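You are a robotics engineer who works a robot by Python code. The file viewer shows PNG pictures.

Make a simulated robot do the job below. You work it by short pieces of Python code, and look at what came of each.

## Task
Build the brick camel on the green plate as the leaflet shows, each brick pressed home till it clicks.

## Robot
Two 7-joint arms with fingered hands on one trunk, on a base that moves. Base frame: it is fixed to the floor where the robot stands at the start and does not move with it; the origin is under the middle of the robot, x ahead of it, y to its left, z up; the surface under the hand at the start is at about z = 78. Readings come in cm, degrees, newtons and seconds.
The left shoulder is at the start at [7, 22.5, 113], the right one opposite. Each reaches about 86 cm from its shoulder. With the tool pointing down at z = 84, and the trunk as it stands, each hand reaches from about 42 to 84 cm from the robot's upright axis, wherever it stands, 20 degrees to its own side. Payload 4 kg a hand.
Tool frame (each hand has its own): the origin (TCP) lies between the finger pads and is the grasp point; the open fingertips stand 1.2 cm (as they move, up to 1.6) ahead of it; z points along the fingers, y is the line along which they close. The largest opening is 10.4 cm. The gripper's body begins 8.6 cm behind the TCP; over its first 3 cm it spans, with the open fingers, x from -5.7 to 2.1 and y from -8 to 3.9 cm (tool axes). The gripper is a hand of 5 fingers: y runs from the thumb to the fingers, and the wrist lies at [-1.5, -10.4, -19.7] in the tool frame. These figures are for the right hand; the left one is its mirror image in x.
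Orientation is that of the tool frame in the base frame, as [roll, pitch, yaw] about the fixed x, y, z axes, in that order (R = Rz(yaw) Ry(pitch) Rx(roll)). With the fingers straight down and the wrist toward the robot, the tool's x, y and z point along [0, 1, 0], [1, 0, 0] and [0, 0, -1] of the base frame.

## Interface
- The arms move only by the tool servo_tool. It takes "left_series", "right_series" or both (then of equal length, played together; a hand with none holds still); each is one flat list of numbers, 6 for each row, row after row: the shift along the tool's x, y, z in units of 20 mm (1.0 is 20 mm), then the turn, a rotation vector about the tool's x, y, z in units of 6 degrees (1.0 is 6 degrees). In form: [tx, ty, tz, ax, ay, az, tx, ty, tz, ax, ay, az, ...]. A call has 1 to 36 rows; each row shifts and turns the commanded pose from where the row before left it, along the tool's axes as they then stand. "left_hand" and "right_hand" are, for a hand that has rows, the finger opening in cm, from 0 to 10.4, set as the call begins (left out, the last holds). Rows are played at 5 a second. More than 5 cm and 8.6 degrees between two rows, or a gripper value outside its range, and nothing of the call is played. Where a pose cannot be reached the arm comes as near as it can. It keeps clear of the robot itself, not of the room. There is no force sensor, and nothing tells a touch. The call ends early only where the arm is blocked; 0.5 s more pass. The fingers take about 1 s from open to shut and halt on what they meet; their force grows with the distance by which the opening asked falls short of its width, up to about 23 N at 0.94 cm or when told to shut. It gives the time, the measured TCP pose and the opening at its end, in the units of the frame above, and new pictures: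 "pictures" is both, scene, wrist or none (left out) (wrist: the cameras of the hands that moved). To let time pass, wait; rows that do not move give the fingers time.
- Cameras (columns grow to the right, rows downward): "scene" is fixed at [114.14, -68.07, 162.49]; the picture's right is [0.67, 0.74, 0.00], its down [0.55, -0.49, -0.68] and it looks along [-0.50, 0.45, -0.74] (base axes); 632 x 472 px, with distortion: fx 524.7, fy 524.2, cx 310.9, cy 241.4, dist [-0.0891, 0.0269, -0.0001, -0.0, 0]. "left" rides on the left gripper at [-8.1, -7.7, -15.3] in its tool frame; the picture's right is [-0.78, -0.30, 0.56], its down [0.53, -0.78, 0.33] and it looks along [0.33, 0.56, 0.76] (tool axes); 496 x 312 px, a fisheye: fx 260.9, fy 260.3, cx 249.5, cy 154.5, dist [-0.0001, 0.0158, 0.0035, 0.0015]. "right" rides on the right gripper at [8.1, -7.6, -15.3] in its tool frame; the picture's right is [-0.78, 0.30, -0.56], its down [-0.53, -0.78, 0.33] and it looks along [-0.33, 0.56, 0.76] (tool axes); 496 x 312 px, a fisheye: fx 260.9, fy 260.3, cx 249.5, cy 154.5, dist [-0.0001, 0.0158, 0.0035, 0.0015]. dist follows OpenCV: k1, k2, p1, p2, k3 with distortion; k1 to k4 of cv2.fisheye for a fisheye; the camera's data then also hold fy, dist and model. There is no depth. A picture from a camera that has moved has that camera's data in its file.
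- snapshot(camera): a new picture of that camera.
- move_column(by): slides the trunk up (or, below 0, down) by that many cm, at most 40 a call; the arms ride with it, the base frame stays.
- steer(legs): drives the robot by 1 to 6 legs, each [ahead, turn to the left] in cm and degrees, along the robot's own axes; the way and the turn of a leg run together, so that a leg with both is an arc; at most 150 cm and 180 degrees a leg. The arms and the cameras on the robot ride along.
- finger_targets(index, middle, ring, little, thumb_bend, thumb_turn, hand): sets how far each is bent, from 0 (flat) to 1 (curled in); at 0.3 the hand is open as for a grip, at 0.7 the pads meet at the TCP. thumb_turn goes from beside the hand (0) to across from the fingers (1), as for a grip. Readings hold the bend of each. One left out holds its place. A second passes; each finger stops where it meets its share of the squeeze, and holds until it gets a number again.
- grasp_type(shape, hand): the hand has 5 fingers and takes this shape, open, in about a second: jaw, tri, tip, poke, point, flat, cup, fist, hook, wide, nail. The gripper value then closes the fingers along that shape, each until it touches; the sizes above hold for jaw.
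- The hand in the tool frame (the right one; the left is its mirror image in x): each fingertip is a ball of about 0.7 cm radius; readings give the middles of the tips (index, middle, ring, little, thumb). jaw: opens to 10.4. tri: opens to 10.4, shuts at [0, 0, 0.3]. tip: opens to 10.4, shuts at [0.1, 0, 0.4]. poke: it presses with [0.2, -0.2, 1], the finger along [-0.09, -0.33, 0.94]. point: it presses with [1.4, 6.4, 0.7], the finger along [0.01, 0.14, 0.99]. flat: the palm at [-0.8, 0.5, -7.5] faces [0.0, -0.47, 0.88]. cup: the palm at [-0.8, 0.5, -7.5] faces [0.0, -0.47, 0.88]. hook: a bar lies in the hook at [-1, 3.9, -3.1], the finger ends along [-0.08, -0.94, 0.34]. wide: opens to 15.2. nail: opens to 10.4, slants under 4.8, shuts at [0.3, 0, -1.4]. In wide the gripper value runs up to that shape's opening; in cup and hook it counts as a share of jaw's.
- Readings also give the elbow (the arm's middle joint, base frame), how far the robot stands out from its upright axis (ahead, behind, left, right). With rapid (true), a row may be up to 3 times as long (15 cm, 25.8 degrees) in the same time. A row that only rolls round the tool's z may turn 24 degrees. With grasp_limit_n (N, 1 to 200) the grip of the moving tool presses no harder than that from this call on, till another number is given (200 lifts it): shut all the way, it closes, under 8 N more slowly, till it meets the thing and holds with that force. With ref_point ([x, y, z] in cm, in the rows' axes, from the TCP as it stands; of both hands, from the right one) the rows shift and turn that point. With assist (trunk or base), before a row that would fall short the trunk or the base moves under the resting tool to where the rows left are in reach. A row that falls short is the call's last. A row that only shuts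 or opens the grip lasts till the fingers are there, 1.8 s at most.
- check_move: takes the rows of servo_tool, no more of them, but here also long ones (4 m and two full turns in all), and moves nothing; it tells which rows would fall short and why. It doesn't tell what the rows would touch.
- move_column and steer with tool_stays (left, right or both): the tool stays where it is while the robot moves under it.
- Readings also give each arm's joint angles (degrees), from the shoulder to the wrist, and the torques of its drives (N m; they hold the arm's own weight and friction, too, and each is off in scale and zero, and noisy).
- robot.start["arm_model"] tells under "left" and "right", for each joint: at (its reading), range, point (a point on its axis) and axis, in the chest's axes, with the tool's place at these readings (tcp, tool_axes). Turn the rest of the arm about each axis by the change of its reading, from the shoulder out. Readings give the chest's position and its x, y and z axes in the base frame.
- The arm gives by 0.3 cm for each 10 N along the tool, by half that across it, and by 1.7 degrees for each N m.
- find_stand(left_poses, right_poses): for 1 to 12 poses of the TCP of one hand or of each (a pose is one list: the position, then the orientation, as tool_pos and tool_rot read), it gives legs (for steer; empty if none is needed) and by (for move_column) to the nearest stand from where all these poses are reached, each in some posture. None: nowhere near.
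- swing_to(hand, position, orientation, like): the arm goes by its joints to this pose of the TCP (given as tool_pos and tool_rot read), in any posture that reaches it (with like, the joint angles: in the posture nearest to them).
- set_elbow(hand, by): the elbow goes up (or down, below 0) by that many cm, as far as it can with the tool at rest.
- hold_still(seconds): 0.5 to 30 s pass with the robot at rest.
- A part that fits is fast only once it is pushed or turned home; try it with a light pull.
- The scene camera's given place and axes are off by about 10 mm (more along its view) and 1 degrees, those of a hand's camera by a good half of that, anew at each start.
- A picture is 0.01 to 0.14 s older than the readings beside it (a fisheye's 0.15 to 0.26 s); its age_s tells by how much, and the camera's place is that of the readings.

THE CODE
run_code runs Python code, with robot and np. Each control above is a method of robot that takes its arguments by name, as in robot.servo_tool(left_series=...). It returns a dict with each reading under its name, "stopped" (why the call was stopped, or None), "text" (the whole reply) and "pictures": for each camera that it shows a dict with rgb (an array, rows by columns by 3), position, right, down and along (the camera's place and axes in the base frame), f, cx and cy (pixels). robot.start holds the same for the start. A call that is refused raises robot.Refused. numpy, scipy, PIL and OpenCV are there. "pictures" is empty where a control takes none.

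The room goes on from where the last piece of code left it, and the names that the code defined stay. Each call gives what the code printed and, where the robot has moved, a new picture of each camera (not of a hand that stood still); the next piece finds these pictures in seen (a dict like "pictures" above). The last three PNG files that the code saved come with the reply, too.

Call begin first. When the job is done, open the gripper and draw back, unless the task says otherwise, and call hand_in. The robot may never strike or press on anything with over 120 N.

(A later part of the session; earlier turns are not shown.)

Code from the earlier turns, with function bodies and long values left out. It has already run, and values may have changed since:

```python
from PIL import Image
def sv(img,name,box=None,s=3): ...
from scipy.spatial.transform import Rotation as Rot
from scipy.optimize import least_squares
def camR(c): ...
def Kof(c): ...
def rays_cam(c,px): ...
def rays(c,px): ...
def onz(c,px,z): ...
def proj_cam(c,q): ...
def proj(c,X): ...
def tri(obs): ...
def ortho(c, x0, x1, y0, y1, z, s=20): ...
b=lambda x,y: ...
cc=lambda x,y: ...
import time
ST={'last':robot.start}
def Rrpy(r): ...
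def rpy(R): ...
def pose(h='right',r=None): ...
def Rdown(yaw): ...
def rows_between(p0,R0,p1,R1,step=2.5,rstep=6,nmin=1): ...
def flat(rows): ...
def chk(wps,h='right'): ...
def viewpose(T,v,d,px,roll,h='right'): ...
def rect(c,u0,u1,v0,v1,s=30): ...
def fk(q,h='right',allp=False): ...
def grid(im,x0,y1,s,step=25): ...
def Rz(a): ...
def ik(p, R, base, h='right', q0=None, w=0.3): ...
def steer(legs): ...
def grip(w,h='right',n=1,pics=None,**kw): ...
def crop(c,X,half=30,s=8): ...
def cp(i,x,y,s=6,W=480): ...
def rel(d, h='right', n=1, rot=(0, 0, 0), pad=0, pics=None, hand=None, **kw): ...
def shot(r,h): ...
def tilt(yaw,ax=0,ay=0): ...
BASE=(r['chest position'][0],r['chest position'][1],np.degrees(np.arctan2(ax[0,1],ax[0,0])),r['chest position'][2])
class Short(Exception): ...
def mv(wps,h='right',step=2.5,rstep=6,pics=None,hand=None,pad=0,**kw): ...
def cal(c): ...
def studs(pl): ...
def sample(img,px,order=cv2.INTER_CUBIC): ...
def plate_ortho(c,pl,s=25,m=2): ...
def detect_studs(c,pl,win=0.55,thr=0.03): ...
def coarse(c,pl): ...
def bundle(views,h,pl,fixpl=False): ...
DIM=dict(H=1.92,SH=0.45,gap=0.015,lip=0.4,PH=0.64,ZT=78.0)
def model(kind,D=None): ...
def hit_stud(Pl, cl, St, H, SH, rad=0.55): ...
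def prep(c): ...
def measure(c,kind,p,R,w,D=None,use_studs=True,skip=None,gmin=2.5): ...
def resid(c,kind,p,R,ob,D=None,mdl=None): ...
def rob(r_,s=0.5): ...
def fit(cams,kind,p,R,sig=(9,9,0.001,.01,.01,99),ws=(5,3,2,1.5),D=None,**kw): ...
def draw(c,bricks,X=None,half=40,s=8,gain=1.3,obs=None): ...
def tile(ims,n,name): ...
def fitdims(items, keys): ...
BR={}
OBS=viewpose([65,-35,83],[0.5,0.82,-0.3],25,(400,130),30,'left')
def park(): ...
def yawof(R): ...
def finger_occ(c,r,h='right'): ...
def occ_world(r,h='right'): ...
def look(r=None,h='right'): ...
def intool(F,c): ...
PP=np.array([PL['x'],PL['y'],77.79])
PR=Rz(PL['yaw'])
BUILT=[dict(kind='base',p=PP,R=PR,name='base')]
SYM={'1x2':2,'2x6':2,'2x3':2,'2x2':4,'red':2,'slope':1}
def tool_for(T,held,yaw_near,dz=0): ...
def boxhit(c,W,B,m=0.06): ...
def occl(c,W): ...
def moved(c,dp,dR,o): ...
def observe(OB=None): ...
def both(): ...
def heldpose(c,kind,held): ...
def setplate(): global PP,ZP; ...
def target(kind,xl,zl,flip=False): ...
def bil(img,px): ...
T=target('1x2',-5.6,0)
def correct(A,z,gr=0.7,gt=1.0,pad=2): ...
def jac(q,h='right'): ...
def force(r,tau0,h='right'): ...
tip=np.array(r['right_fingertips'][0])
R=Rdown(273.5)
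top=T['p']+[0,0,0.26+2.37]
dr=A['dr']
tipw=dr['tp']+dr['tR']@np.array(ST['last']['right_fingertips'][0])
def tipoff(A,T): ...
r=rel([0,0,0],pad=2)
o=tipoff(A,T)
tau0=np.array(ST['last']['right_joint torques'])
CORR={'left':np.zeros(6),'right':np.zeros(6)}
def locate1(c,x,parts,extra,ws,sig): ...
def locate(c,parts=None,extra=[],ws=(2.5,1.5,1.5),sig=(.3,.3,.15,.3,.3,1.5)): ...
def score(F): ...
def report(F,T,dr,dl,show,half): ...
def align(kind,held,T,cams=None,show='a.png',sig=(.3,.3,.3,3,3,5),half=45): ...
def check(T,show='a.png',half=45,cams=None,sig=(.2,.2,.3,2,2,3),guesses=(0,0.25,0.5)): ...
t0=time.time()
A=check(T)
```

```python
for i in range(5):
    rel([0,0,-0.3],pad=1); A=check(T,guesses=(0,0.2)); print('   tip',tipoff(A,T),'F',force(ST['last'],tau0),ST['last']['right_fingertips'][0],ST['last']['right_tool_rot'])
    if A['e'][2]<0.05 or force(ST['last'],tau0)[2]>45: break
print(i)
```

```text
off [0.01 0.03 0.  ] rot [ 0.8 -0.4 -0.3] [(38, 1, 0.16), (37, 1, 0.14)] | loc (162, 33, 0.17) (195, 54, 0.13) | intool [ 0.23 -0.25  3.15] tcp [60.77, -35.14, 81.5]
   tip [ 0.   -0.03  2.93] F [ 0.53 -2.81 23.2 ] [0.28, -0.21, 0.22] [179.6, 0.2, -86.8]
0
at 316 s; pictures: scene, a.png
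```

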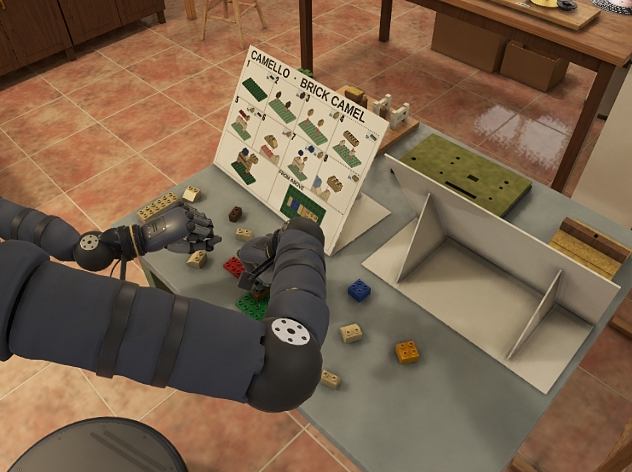

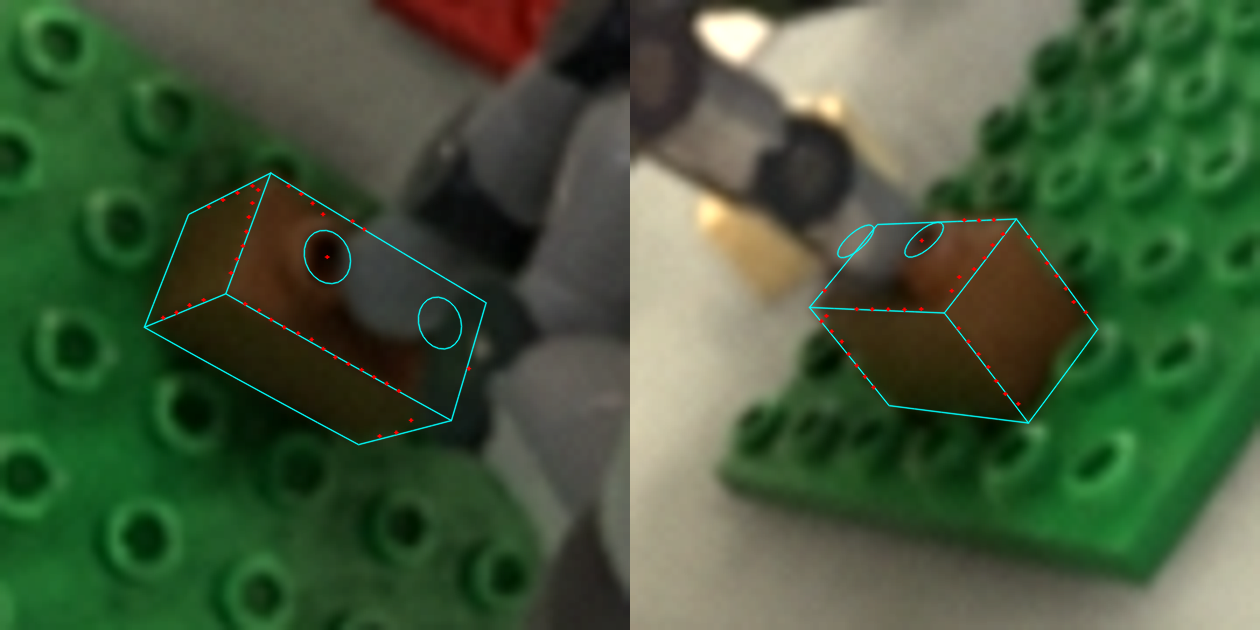

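```python
r=rel([0,0,-0.5],n=2,pad=2); print(force(r,tau0),r['right_tool_pos'],r['right_fingertips'][0])
rel([0,0,6],n=5,pad=2)
A=check(T); print(A['dr']['corr'],A['dl']['corr'])
```

```text
[ 0.64 -3.33 31.65] [60.77, -35.22, 81.42] [0.28, -0.21, 0.22]
off [ 0.01  0.01 -0.03] rot [-0.3 -0.2 -0.4] [(42, 2, 0.26), (37, 2, 0.16)] | loc (230, 43, 0.22) (198, 54, 0.16) | intool [0.21 0.17 7.38] tcp [61.1, -35.2, 85.89]
[ 0.06 -0.11 -0.12 -0.06  0.16 -0.14] [ 0.   -0.06 -0.06  0.37  0.19 -0.01]
at 319 s; pictures: scene, right, a.png
```

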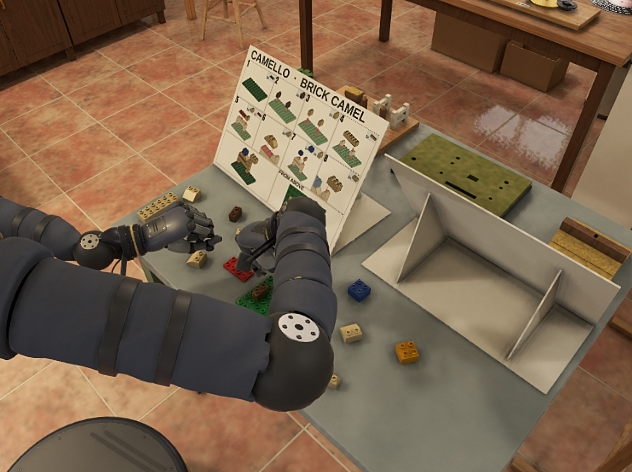

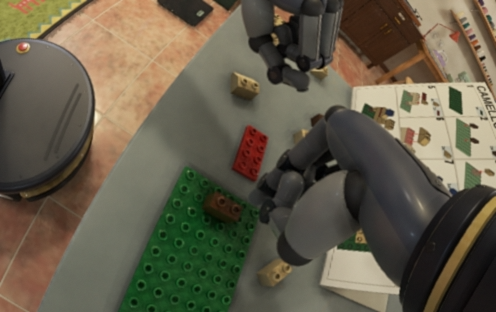

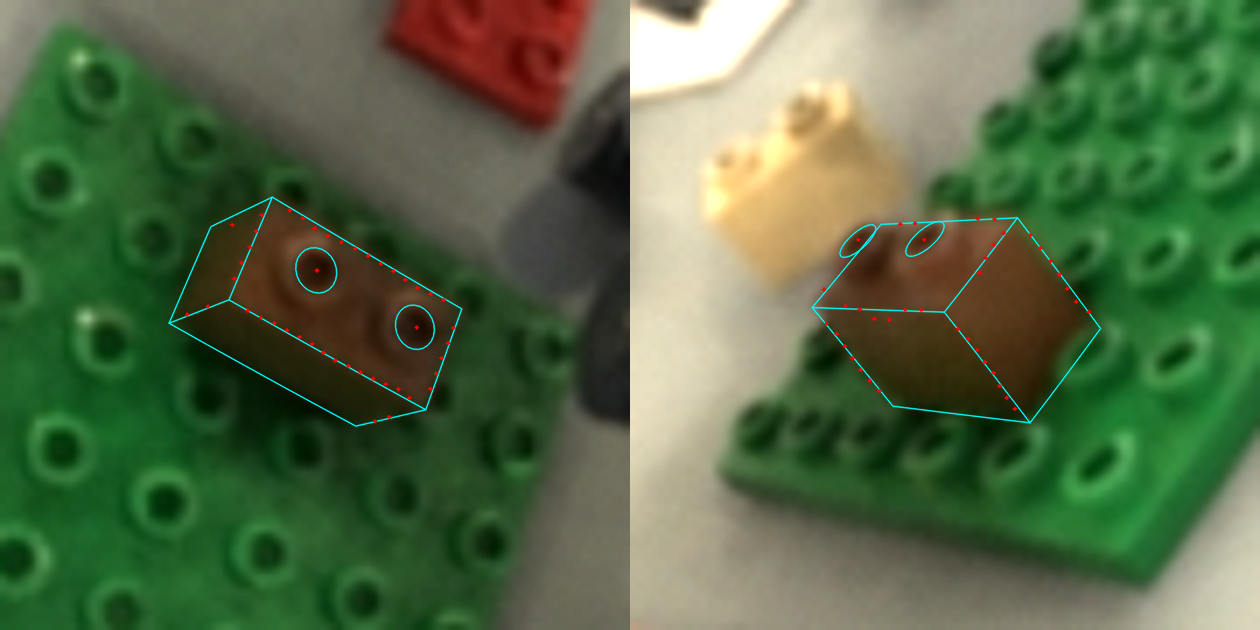

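```python
T['name']='foot1'; BUILT.append(T)
tests=[(BR[n]['p']+[0,0,1.7],yaw) for n,yaw in [('brB',294),('tB',144),('tB',324),('tC',200),('body',273.6),('head',170),('s2',287),('s3',334),('blue',181)]]+[(np.array([69,-35,93]),183.5),(np.array([69,-35,93]),273.5),(np.array([61,-35,88]),183.5)]
for zc in (126.5,121,116):
    out=[]
    for p,yaw in tests:
        q,e,m=ik(p,Rdown(yaw),(*BASE[:3],zc),q0=[40,45,-55,90,60,-55,0]); out.append(round(m) if e<0.2 else -1)
    q,e,m=ik(*OBS,(*BASE[:3],zc),'left',q0=ST['last']['left_joint angles'])
    print(zc,out,round(m))
print(chk([((55,-33,90),Rdown(280)),(BR['brB']['p']+[0,0,6],Rdown(294)),(BR['brB']['p']+[0,0,1.7],Rdown(294))]))
```

```text
126.5 [-1, 29, 21, 41, 31, 22, -1, 15, 64, 18, 47, 24] 32
121 [32, 24, 21, 34, 35, 16, 19, 15, 56, 14, 43, 18] 34
116 [39, 24, 20, 28, 37, 20, 26, 13, 51, 12, 42, 15] 35
every row is in reach
right fingertips at the last pose, as now bent (base frame): [[39.6, -26.0, 79.1], [39.5, -24.9, 84.1], [39.2, -23.3, 85.0], [38.8, -22.2, 85.6], [40.1, -26.3, 83.5]]
at 319 s; pictures: scene
```

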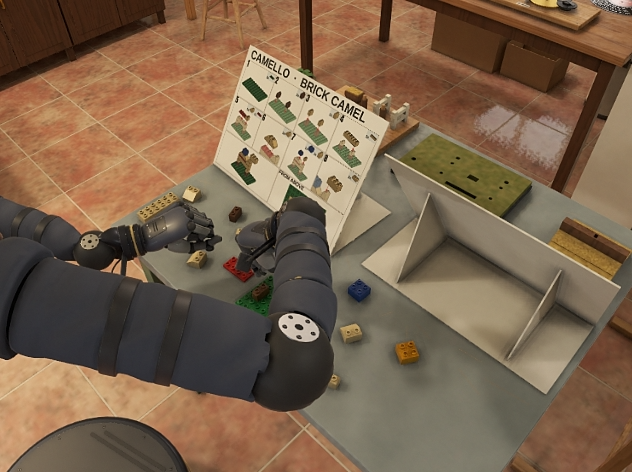

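```python
r=park()
p,R=pose(); r=mv([((55,-34,95),Rdown(280))])
r=robot.move_column(by=-5.5); ST['last']=r; BASE=(*BASE[:3],r['chest position'][2]); print(BASE,r['right_tool_pos'],r['left_tool_pos'])
r=robot.grasp_type(shape='tri',hand='right'); ST['last']=r
def near(yaw,ref): return ref+(yaw-ref+180)%360-180
def approach(name,yaw,dz,w,xo=0,via=[],yo=0):
    B=BR[name]; kind=B['kind']; st=90 if kind=='2x2' else 180
    def gp(F,z):
        y0=yawof(F['R'])+(90 if kind=='1x2' else 0); y=y0+st*round((yaw-y0)/st); R=Rdown(y)
        return F['p']+R@[xo,yo,0]+[0,0,z],R
    F=B; r=mv(via+[gp(F,6.5)],hand=w,pics='wrist',pad=3)
    for z in (3.9,dz,None):
        c=look(r); F=fit([c],kind,[*F['p'][:2],DIM['ZT']],F['R'],ws=(5,3,2,1.5)); print(F['p'],round(yawof(F['R']),1),F['q'],'intool',intool(F,c)[0])
        if z is None: break
        if np.linalg.norm(F['p'][:2]-B['p'][:2])>1: print('MOVED?'); break
        r=mv([gp(F,z)],step=0.9,pics='wrist',pad=2)
    print(r['right_joint angles']); tile([draw(c,[F],obs=F['obs'][0],gain=1.7,half=70,s=5)],1,'a.png')
    return F
def close(F,w0,lift=3,force_=200,half=50):
    kind=F['kind']; ims=[]
    grip(w0,n=2); r=grip(0,n=5,grasp_limit_n=6); r=grip(0,n=3,pics='wrist',grasp_limit_n=force_); print(r['right_gripper_width'],r['right_fingertips'])
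    c=look(r); F=fit([c],kind,F['p'],F['R']); held=intool(F,c); print(F['q'],held[0],rpy(held[1])); ims.append(draw(c,[F],obs=F['obs'][0],gain=1.7,half=half,s=300//half))
    r=rel([0,0,lift],n=int(lift/0.8)+1,pad=2,pics='wrist'); c=look(r); H_=heldpose(c,kind,held)
    F=fit([c],kind,H_['p'],H_['R'],sig=(1,1,.05,3,3,9),ws=(3,2,1.5)); held=intool(F,c); print(r['right_gripper_width'],F['q'],held[0],rpy(held[1])); ims.append(draw(c,[F],obs=F['obs'][0],gain=1.7,half=half,s=300//half))
    tile(ims,2,'a.png'); return held
F=approach('brB',294,1.9,4.0)
```

```text
err [-0.26  0.16 -0.26] [ 0.04 -0.5  -0.3 ]
(50.36, -88.8, np.float64(109.24488928453563), 121.07) [55.13, -34.13, 89.35] [7.85, -54.71, 94.29]
[ 39.63 -25.88  77.79] 24.4 [(56, 2, 0.1)] intool [ 0.07 -0.13  6.67]
[ 39.76 -25.92  77.79] 24.2 [(61, 2, 0.08)] intool [-0.    0.01  3.92]
[ 39.55 -25.85  77.79] 24.7 [(73, 2, 0.15)] intool [0.03 0.08 1.87]
[63.9, 13.9, -69.0, 34.1, 102.0, -71.3, -87.2]
at 331 s; pictures: scene, right, left, a.png
```

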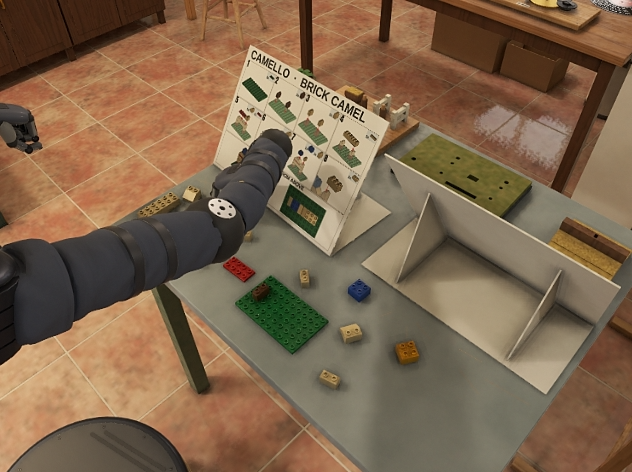

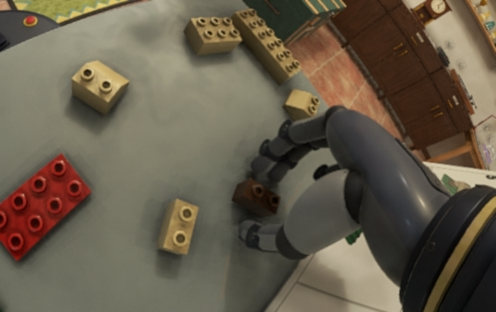

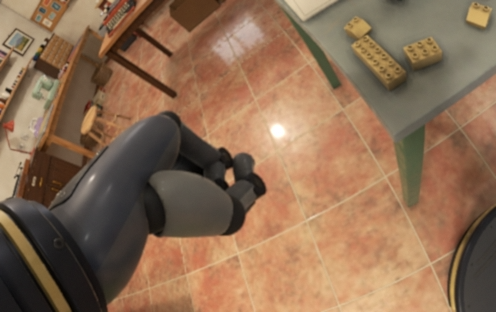

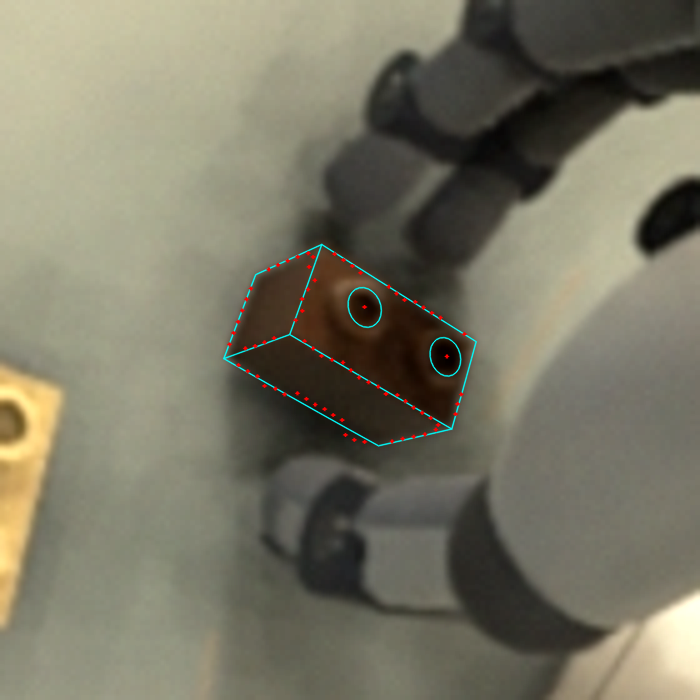

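```python
HELD=close(F,2.4); Image.open('a.png').save('b.png')
T=target('1x2',2.4,0)
p,R=tool_for(T,HELD,273,1.6)
r=mv([((44,-29,88),Rdown(285)),(p+[0,0,6],R),(p,R)],pad=2); print(r['right_joint angles'])
r=observe()
A=align('1x2',HELD,T)
```

```text
1.01 [[0.92, 1.1, 0.36], [-0.93, 1.17, 0.29], [-2.5, -0.51, -6.45], [-3.72, -0.48, -7.03], [0.01, -1.33, 0.2]]
[(39, 1, 0.16)] [-0.01  0.07  1.89] [-180.    -0.3  -90.3]
0.95 [(37, 1, 0.11)] [-0.03 -0.    1.89] [-179.75    2.2   -89.74]
[43.2, 72.7, -66.9, 91.1, 117.8, -52.8, -77.7]
off [0.05 0.12 1.65] rot [ 2.6  0.9 -1.2] [(41, 1, 0.14), (28, 1, 0.1)] | loc (261, 38, 0.24) (225, 49, 0.14) | intool [-0.16 -0.06  1.79] tcp [68.88, -35.01, 81.79]
at 345 s; pictures: scene, right, left, b.png, a.png
```

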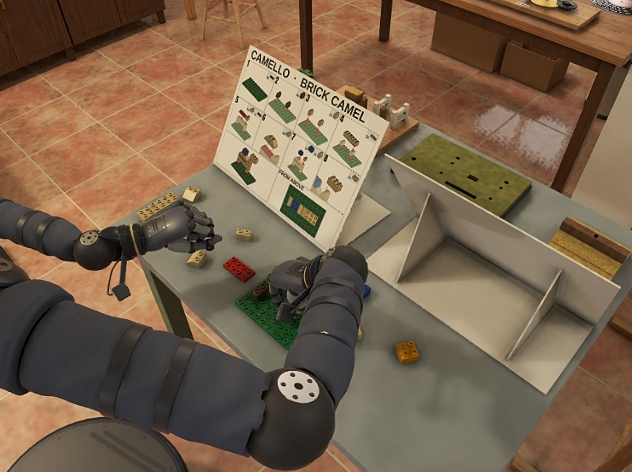

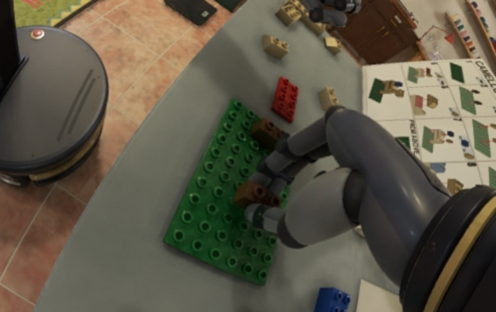

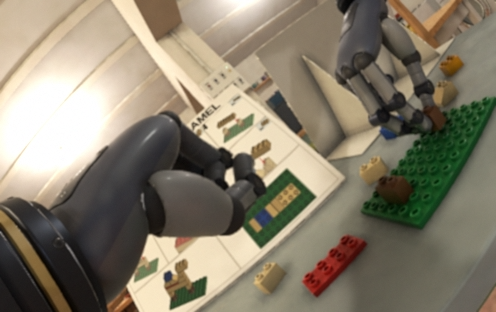

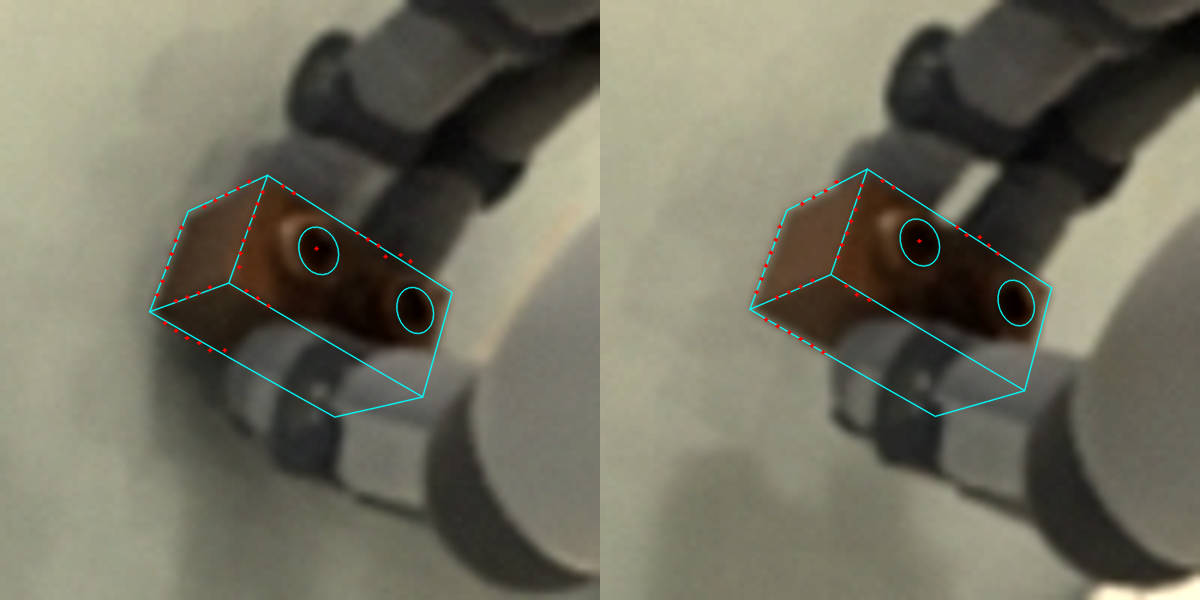

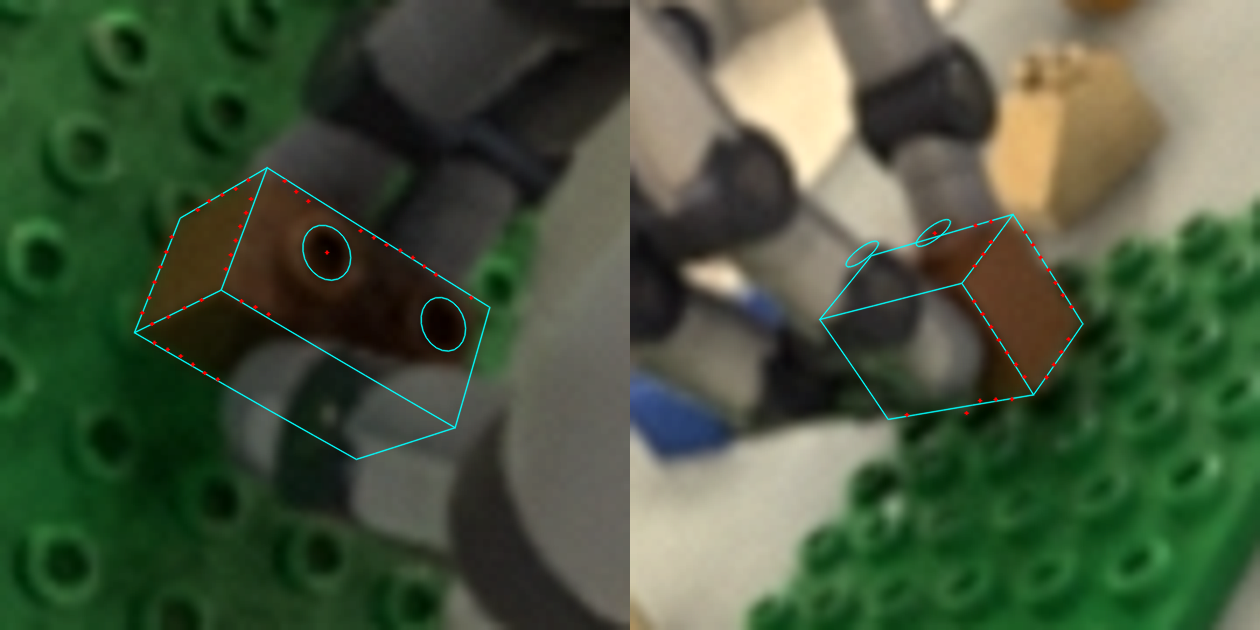

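```python
def servo(A,T,z=0.75,n=4,tol=0.06,**kw):
    for i in range(n):
        correct(A,z,gr=0.7 if i==0 else 0.5,gt=1.0 if i==0 else 0.7); A=align(T['kind'],A['held'],T,**kw)
        if np.abs(A['e'][:2]).max()<tol and np.abs(A['er']).max()<1.2: break
    return A
def push(A,T,steps,fmax=25,**kw):
    global DOWN,tau0
    for s_ in steps:
        rel([0,0,-s_],n=int(np.ceil(s_/0.25)),pad=1); DOWN+=s_; A=align(T['kind'],A['held'],T,**kw); f=force(ST['last'],tau0); print('    down',round(DOWN,2),'F',f)
        if f[2]>fmax or np.abs(A['e'][:2]).max()>0.2: break
    return A
A=servo(A,T)
DOWN=0; tau0=np.array(ST['last']['right_joint torques'])
if np.abs(A['e'][:2]).max()<0.08: A=push(A,T,[0.35,0.3,0.4,0.4,0.4,0.3])
```

```text
off [-0.01  0.    0.79] rot [ 0.2 -0.5 -2.5] [(42, 1, 0.13), (28, 1, 0.22)] | loc (276, 38, 0.26) (228, 45, 0.15) | intool [-0.15 -0.06  1.78] tcp [68.91, -35.05, 81.0]
off [ 0.04 -0.06  0.78] rot [-3.3  0.8  6.5] [(42, 1, 0.12), (28, 0, 0.31)] | loc (272, 36, 0.25) (226, 46, 0.16) | intool [-0.06 -0.12  1.76] tcp [68.93, -35.03, 80.97]
off [ 0.06 -0.1   0.73] rot [-0.8  0.1  2.8] [(43, 1, 0.13), (25, 1, 0.29)] | loc (240, 37, 0.19) (226, 42, 0.16) | intool [-0.06 -0.1   1.79] tcp [68.89, -35.13, 81.01]
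off [-0.11 -0.14  0.7 ] rot [-1.1  0.5  0.9] [(44, 1, 0.14), (26, 1, 0.24)] | loc (233, 38, 0.19) (225, 44, 0.15) | intool [ 0.03 -0.1   1.81] tcp [68.62, -35.08, 80.8]
at 350 s; pictures: scene, right, a.png
```

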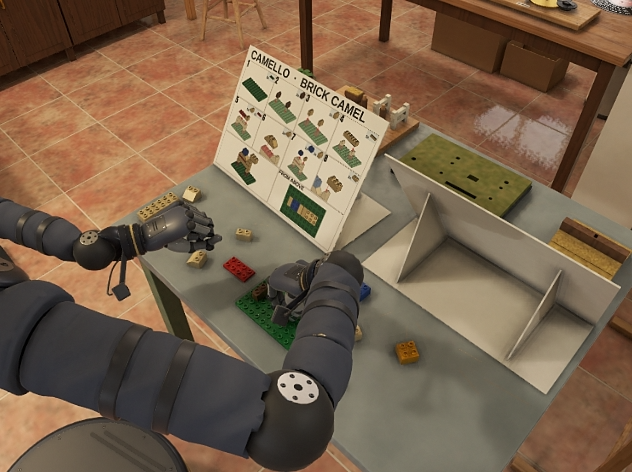

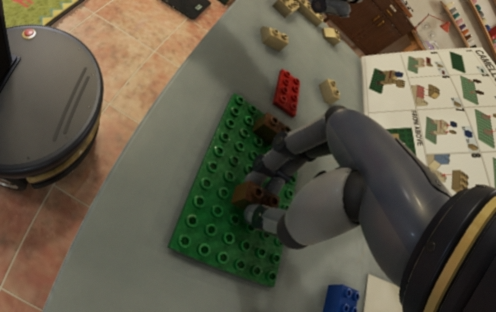

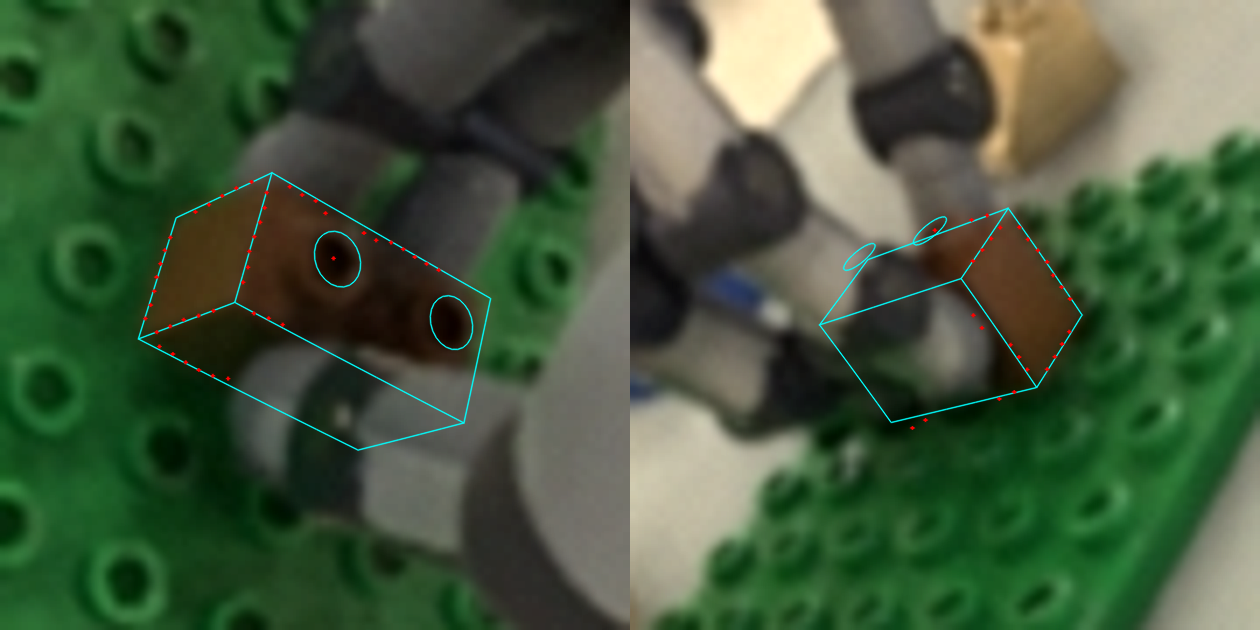

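```python
r=ST['last']; print(r['right_fingertips'],r['right_gripper_width'],r['right_tool_rot'],rpy(A['held'][1]))
A=align('1x2',A['held'],T); print(rpy(A['held'][1]))
A=servo(A,T,z=0.7,n=3); print(rpy(A['held'][1]),ST['last']['right_fingertips'])
```

```text
[[0.88, 0.97, 0.4], [-0.88, 1.09, 0.37], [-2.5, -0.39, -6.48], [-3.72, -0.48, -7.03], [-0.01, -1.37, 0.17]] 0.9 [178.2, -0.5, -88.4] [179.36   1.43 -93.18]
off [-0.1  -0.15  0.72] rot [-0.4  0.9  1. ] [(45, 1, 0.15), (24, 1, 0.31)] | loc (233, 38, 0.18) (226, 44, 0.17) | intool [ 0.03 -0.1   1.77] tcp [68.63, -35.08, 80.79]
[-179.94    1.07  -93.25]
off [0.1  0.02 0.68] rot [ 0.5 -0.1 -2. ] [(43, 1, 0.16), (23, 1, 0.17)] | loc (240, 35, 0.18) (225, 45, 0.15) | intool [ 0.05 -0.09  1.81] tcp [68.85, -34.95, 80.88]
off [ 0.06 -0.08  0.65] rot [-0.4 -0.2 -0.8] [(43, 1, 0.1), (25, 1, 0.24)] | loc (240, 38, 0.19) (225, 43, 0.15) | intool [ 0.05 -0.1   1.82] tcp [68.87, -35.07, 80.9]
off [-0.01  0.04  0.71] rot [-0.2 -0.1 -0. ] [(45, 1, 0.19), (23, 1, 0.18)] | loc (240, 39, 0.19) (226, 45, 0.15) | intool [ 0.04 -0.08  1.83] tcp [68.68, -34.92, 80.89]
[179.86   0.92 -91.78] [[1.05, 1.04, 0.36], [-0.88, 1.09, 0.37], [-2.5, -0.39, -6.48], [-3.72, -0.48, -7.03], [0.08, -1.36, 0.18]]
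at 353 s; pictures: scene, a.png
```

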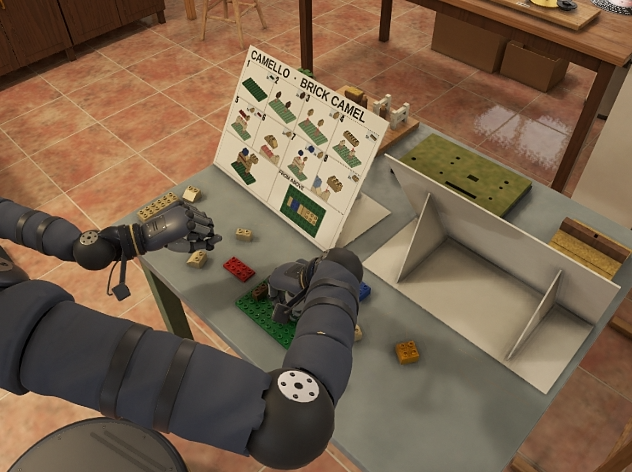

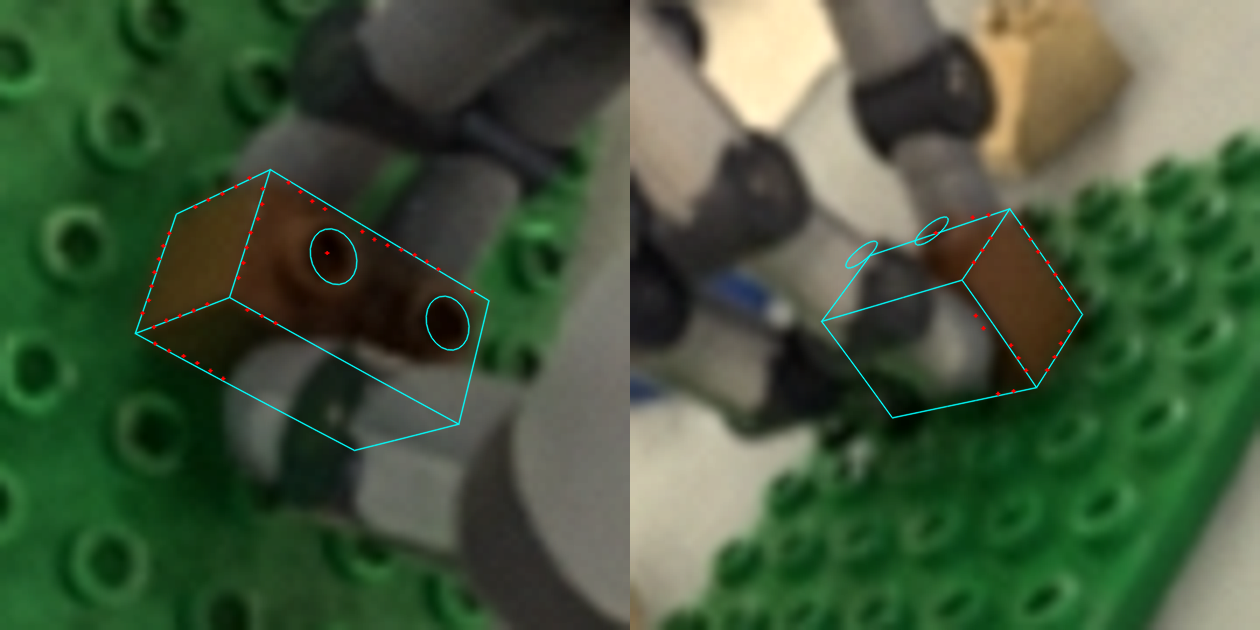

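```python
DOWN=0; tau0=np.array(ST['last']['right_joint torques'])
A=push(A,T,[0.35,0.3,0.4,0.4,0.4,0.3])
```

```text
off [0.02 0.05 0.44] rot [-0.1  0.1 -0.3] [(43, 1, 0.16), (25, 1, 0.19)] | loc (236, 36, 0.18) (224, 44, 0.15) | intool [ 0.05 -0.09  1.81] tcp [68.83, -34.79, 80.69]
    down 0.35 F [0.02 0.23 0.08]
off [0.02 0.05 0.36] rot [ 1.5 -0.4 -1. ] [(42, 1, 0.18), (25, 1, 0.32)] | loc (244, 35, 0.19) (227, 44, 0.13) | intool [ 0.04 -0.11  1.78] tcp [68.84, -34.86, 80.6]
    down 0.65 F [ 0.33 -0.45  4.34]
off [0.03 0.09 0.1 ] rot [ 3.1 -1.  -1.9] [(35, 1, 0.15), (18, 1, 0.32)] | loc (253, 35, 0.18) (225, 43, 0.15) | intool [-0.01 -0.14  1.75] tcp [68.76, -34.88, 80.26]
    down 1.05 F [2.19 0.34 6.69]
off [0.05 0.08 0.11] rot [ 3.5 -1.1 -1.1] [(30, 1, 0.17), (14, 1, 0.17)] | loc (247, 35, 0.17) (221, 41, 0.14) | intool [ 0.03 -0.17  1.74] tcp [68.74, -34.85, 80.24]
    down 1.45 F [ 3.17 -0.46 13.43]
off [0.03 0.08 0.07] rot [ 2.5 -0.9 -1.6] [(30, 1, 0.12), (16, 1, 0.27)] | loc (237, 35, 0.2) (225, 43, 0.16) | intool [-0.08 -0.21  1.74] tcp [68.6, -34.95, 80.23]
    down 1.85 F [ 4.11 -3.89 20.5 ]
off [0.04 0.07 0.07] rot [ 2.4 -1.2 -1.1] [(32, 1, 0.1), (16, 1, 0.22)] | loc (241, 35, 0.18) (223, 43, 0.15) | intool [-0.06 -0.24  1.73] tcp [68.59, -34.95, 80.22]
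    down 2.15 F [ 3.52 -5.22 25.92]
at 361 s; pictures: scene, right, a.png
```

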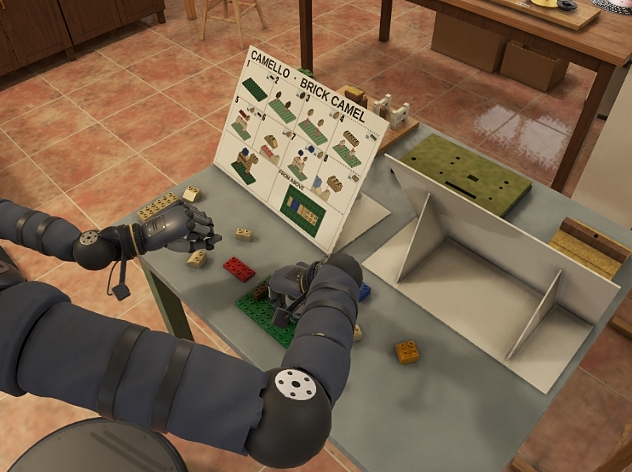

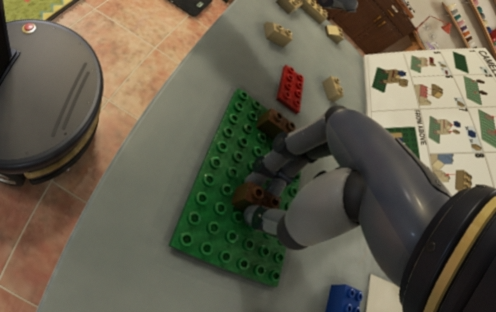

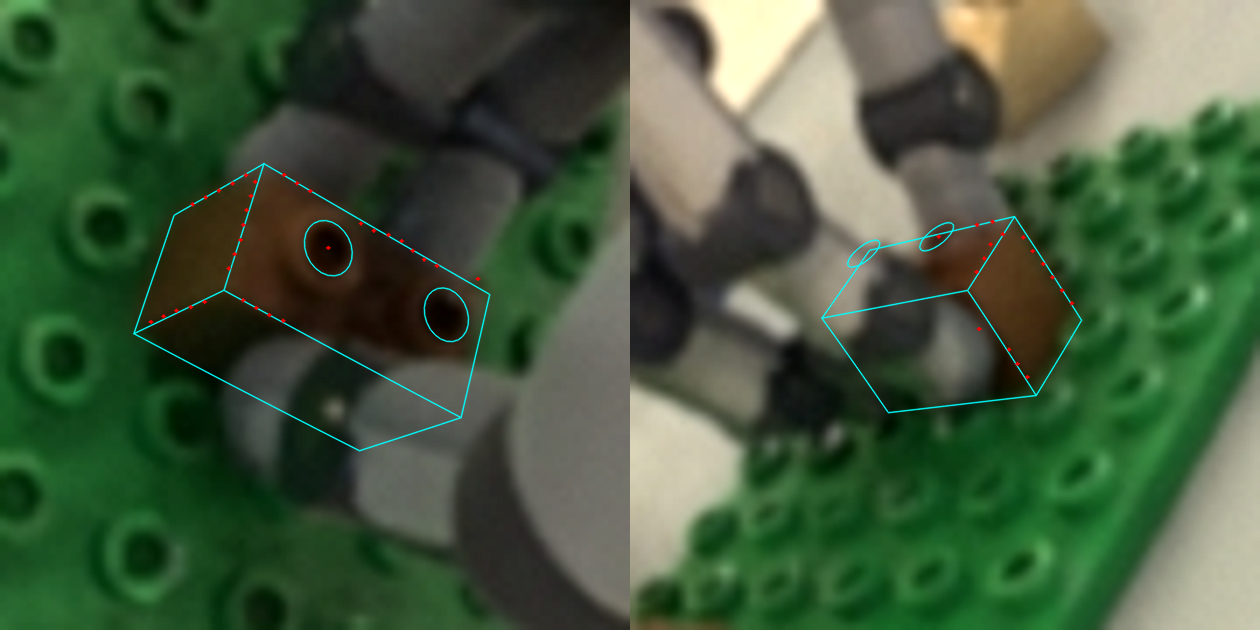

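```python
def release(w,up=3.0,back=None):
    b_=back if back is not None else max(0,force(ST['last'],tau0)[2])*0.05
    rel([0,0,b_],n=4,pad=1); print('F after unloading',force(ST['last'],tau0))
    grip(w,n=3); rel([0,0,up],n=4,pad=2)
def poke_shape(up=3):
    rel([0,0,up],n=2,pad=1); robot.grasp_type(shape='poke',hand='right'); ST['last']=robot.hold_still(seconds=1.5)
def poke(T,xy=(0,0),f=30,yaw=None,up=3.0,look_=False):
    # press with the index on the studs' tops at xy (plate axes, from the brick's middle)
    H=model(T['kind'])[3]; yaw=yaw or yawof(pose()[1]); R=Rdown(yaw); X=T['p']+PR@[xy[0],xy[1],H+0.45]
    tip=np.array(ST['last']['right_fingertips'][0]); p0=pose()[0]; g=X+[0,0,0.7+1.0]-R@tip
    r=mv([(np.r_[g[:2],max(p0[2],g[2]+0.5)],R),(g,R)],step=1.5,pics='wrist',pad=2)
    d=locate(look(r)); tip=np.array(r['right_fingertips'][0]); o=d['tp']+d['tR']@tip-X
    r=rel([-o[0]+0.05,-o[1],1.1-o[2]],n=2,pad=2); t0_=np.array(r['right_joint torques']); dn=0; log=[]
    while dn<5.5:
        r=rel([0,0,-0.3],n=1,pad=0); dn+=0.3; F_=force(r,t0_); log.append((round(F_[2]),r['right_tool_pos'][2]))
        if F_[2]>f or r['stopped']: break
    print('poke',o,log,F_,r['right_fingertips'][0])
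    if look_: check(T)
    rel([0,0,dn+up],n=5,pad=2)
release(3.2); A=check(T)
poke_shape(); poke(T,f=28); A=check(T)
```

```text
F after unloading [ 1.12 -1.29  5.46]
off [0.02 0.04 0.01] rot [ 0.4  0.2 -0.6] [(37, 2, 0.15), (32, 2, 0.16)] | loc (262, 40, 0.2) (227, 44, 0.15) | intool [-0.02 -0.17  4.68] tcp [68.75, -34.92, 83.06]
poke [ 0.27 -0.06  1.63] [(2, 82.02), (4, 81.81), (8, 81.82), (12, 81.63), (16, 81.6), (22, 81.61), (29, 81.61)] [-0.54 -3.66 28.74] [0.29, -0.13, 0.18]
off [ 0.02  0.02 -0.03] rot [-0.1 -0.4 -0.1] [(44, 2, 0.18), (34, 2, 0.16)] | loc (273, 50, 0.23) (231, 46, 0.13) | intool [0.1  0.24 6.84] tcp [68.92, -34.96, 85.21]
at 378 s; pictures: scene, right, a.png
```

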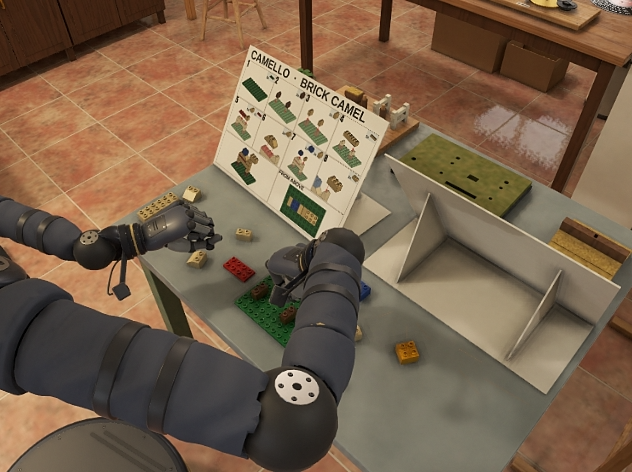

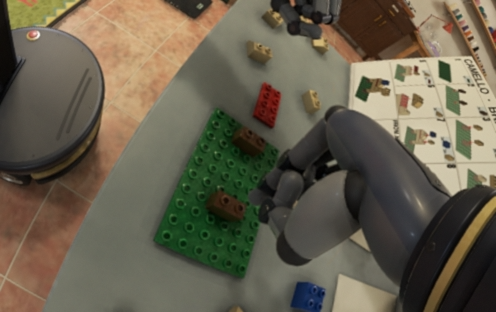

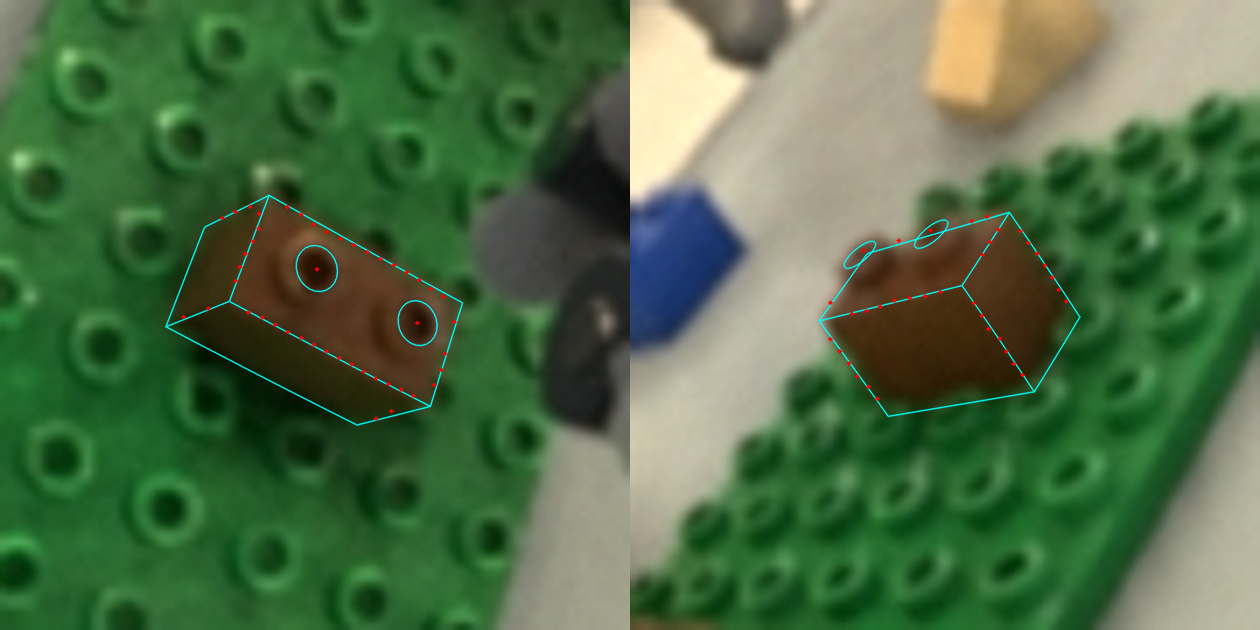

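```python
T['name']='foot2'; BUILT.append(T)
rel([0,0,4],n=2)
ST['last']=robot.grasp_type(shape='tri',hand='right')
F=approach('tC',200,1.55,4.0,via=[((79,-36,89),Rdown(230))])
```

```text
[ 83.27 -38.17  77.79] 109.1 [(60, 2, 0.21)] intool [ 0.06 -0.29  6.41]
[ 83.3  -38.02  77.79] 109.5 [(61, 2, 0.23)] intool [-0.01  0.07  4.04]
[ 83.27 -38.16  77.79] 109.5 [(73, 2, 0.19)] intool [0.03 0.08 1.55]
[51.0, 96.0, -98.3, 111.4, 19.8, -16.4, 70.1]
at 385 s; pictures: scene, right, a.png
```

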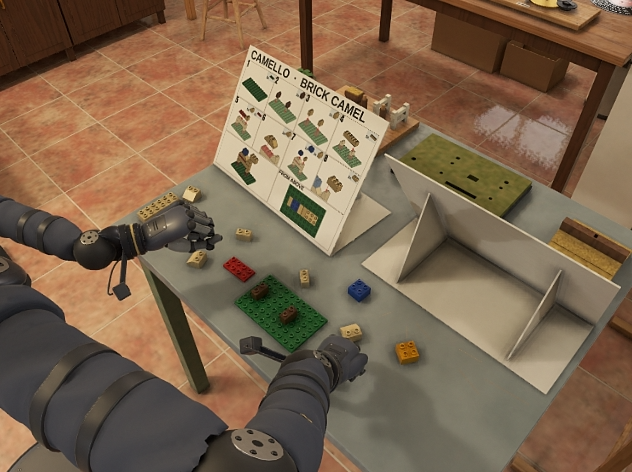

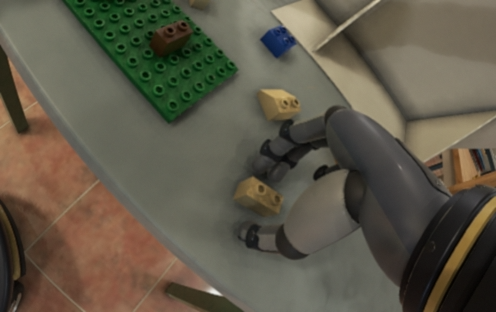

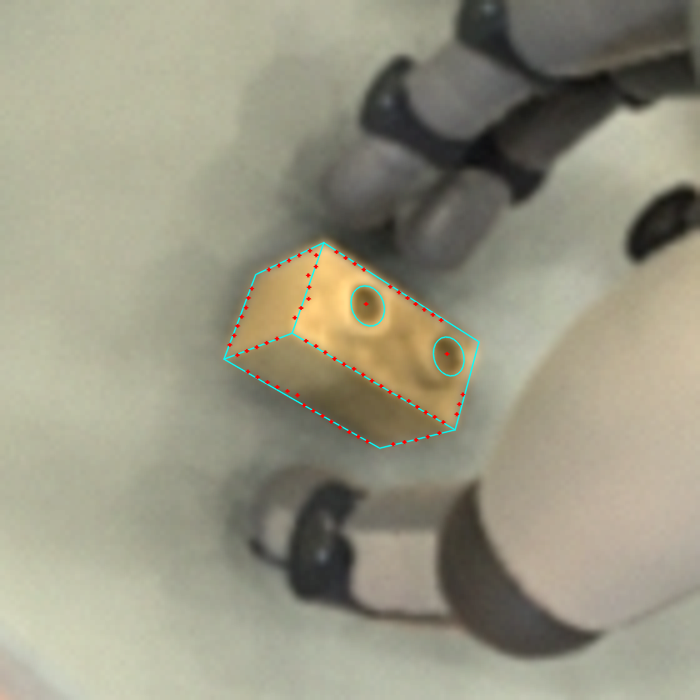

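```python
HELD=close(F,2.4); Image.open('a.png').save('b.png')
T=target('1x2',-5.6,1.92)
p,R=tool_for(T,HELD,273,1.6)
r=mv([((80,-35,88),Rdown(215)),(p+[0,0,4.5],R),(p,R)],pad=2); print(r['right_joint angles'])
A=align('1x2',HELD,T)
A=servo(A,T)
```

```text
1.02 [[1.04, 1.34, 0.38], [-0.85, 1.42, 0.32], [-2.46, -0.56, -6.51], [-3.66, -0.65, -6.94], [-0.04, -1.13, 0.34]]
[(44, 2, 0.2)] [0.02 0.26 1.57] [-179.99   -0.2    86.45]
1.01 [(41, 1, 0.1)] [0.01 0.23 1.59] [-179.48   -1.79   86.9 ]
[44.9, 67.5, -65.2, 99.6, 103.2, -48.7, -55.9]
off [ 0.46 -0.35  1.59] rot [-0.   0.  -3.7] [(41, 1, 0.13), (36, 0, 0.22)] | loc (171, 35, 0.15) (265, 46, 0.16) | intool [0.07 0.1  1.42] tcp [61.29, -35.79, 83.44]
off [ 0.   -0.08  0.8 ] rot [-0.5  0.2 -1.1] [(41, 1, 0.13), (35, 0, 0.21)] | loc (179, 34, 0.15) (263, 44, 0.15) | intool [0.07 0.1  1.44] tcp [60.76, -35.46, 82.68]
off [ 0.02 -0.02  0.77] rot [-0.1 -0.2 -0.6] [(41, 1, 0.16), (36, 0, 0.2)] | loc (192, 34, 0.16) (265, 44, 0.14) | intool [0.07 0.1  1.44] tcp [60.78, -35.41, 82.66]
at 398 s; pictures: scene, right, b.png, a.png
```

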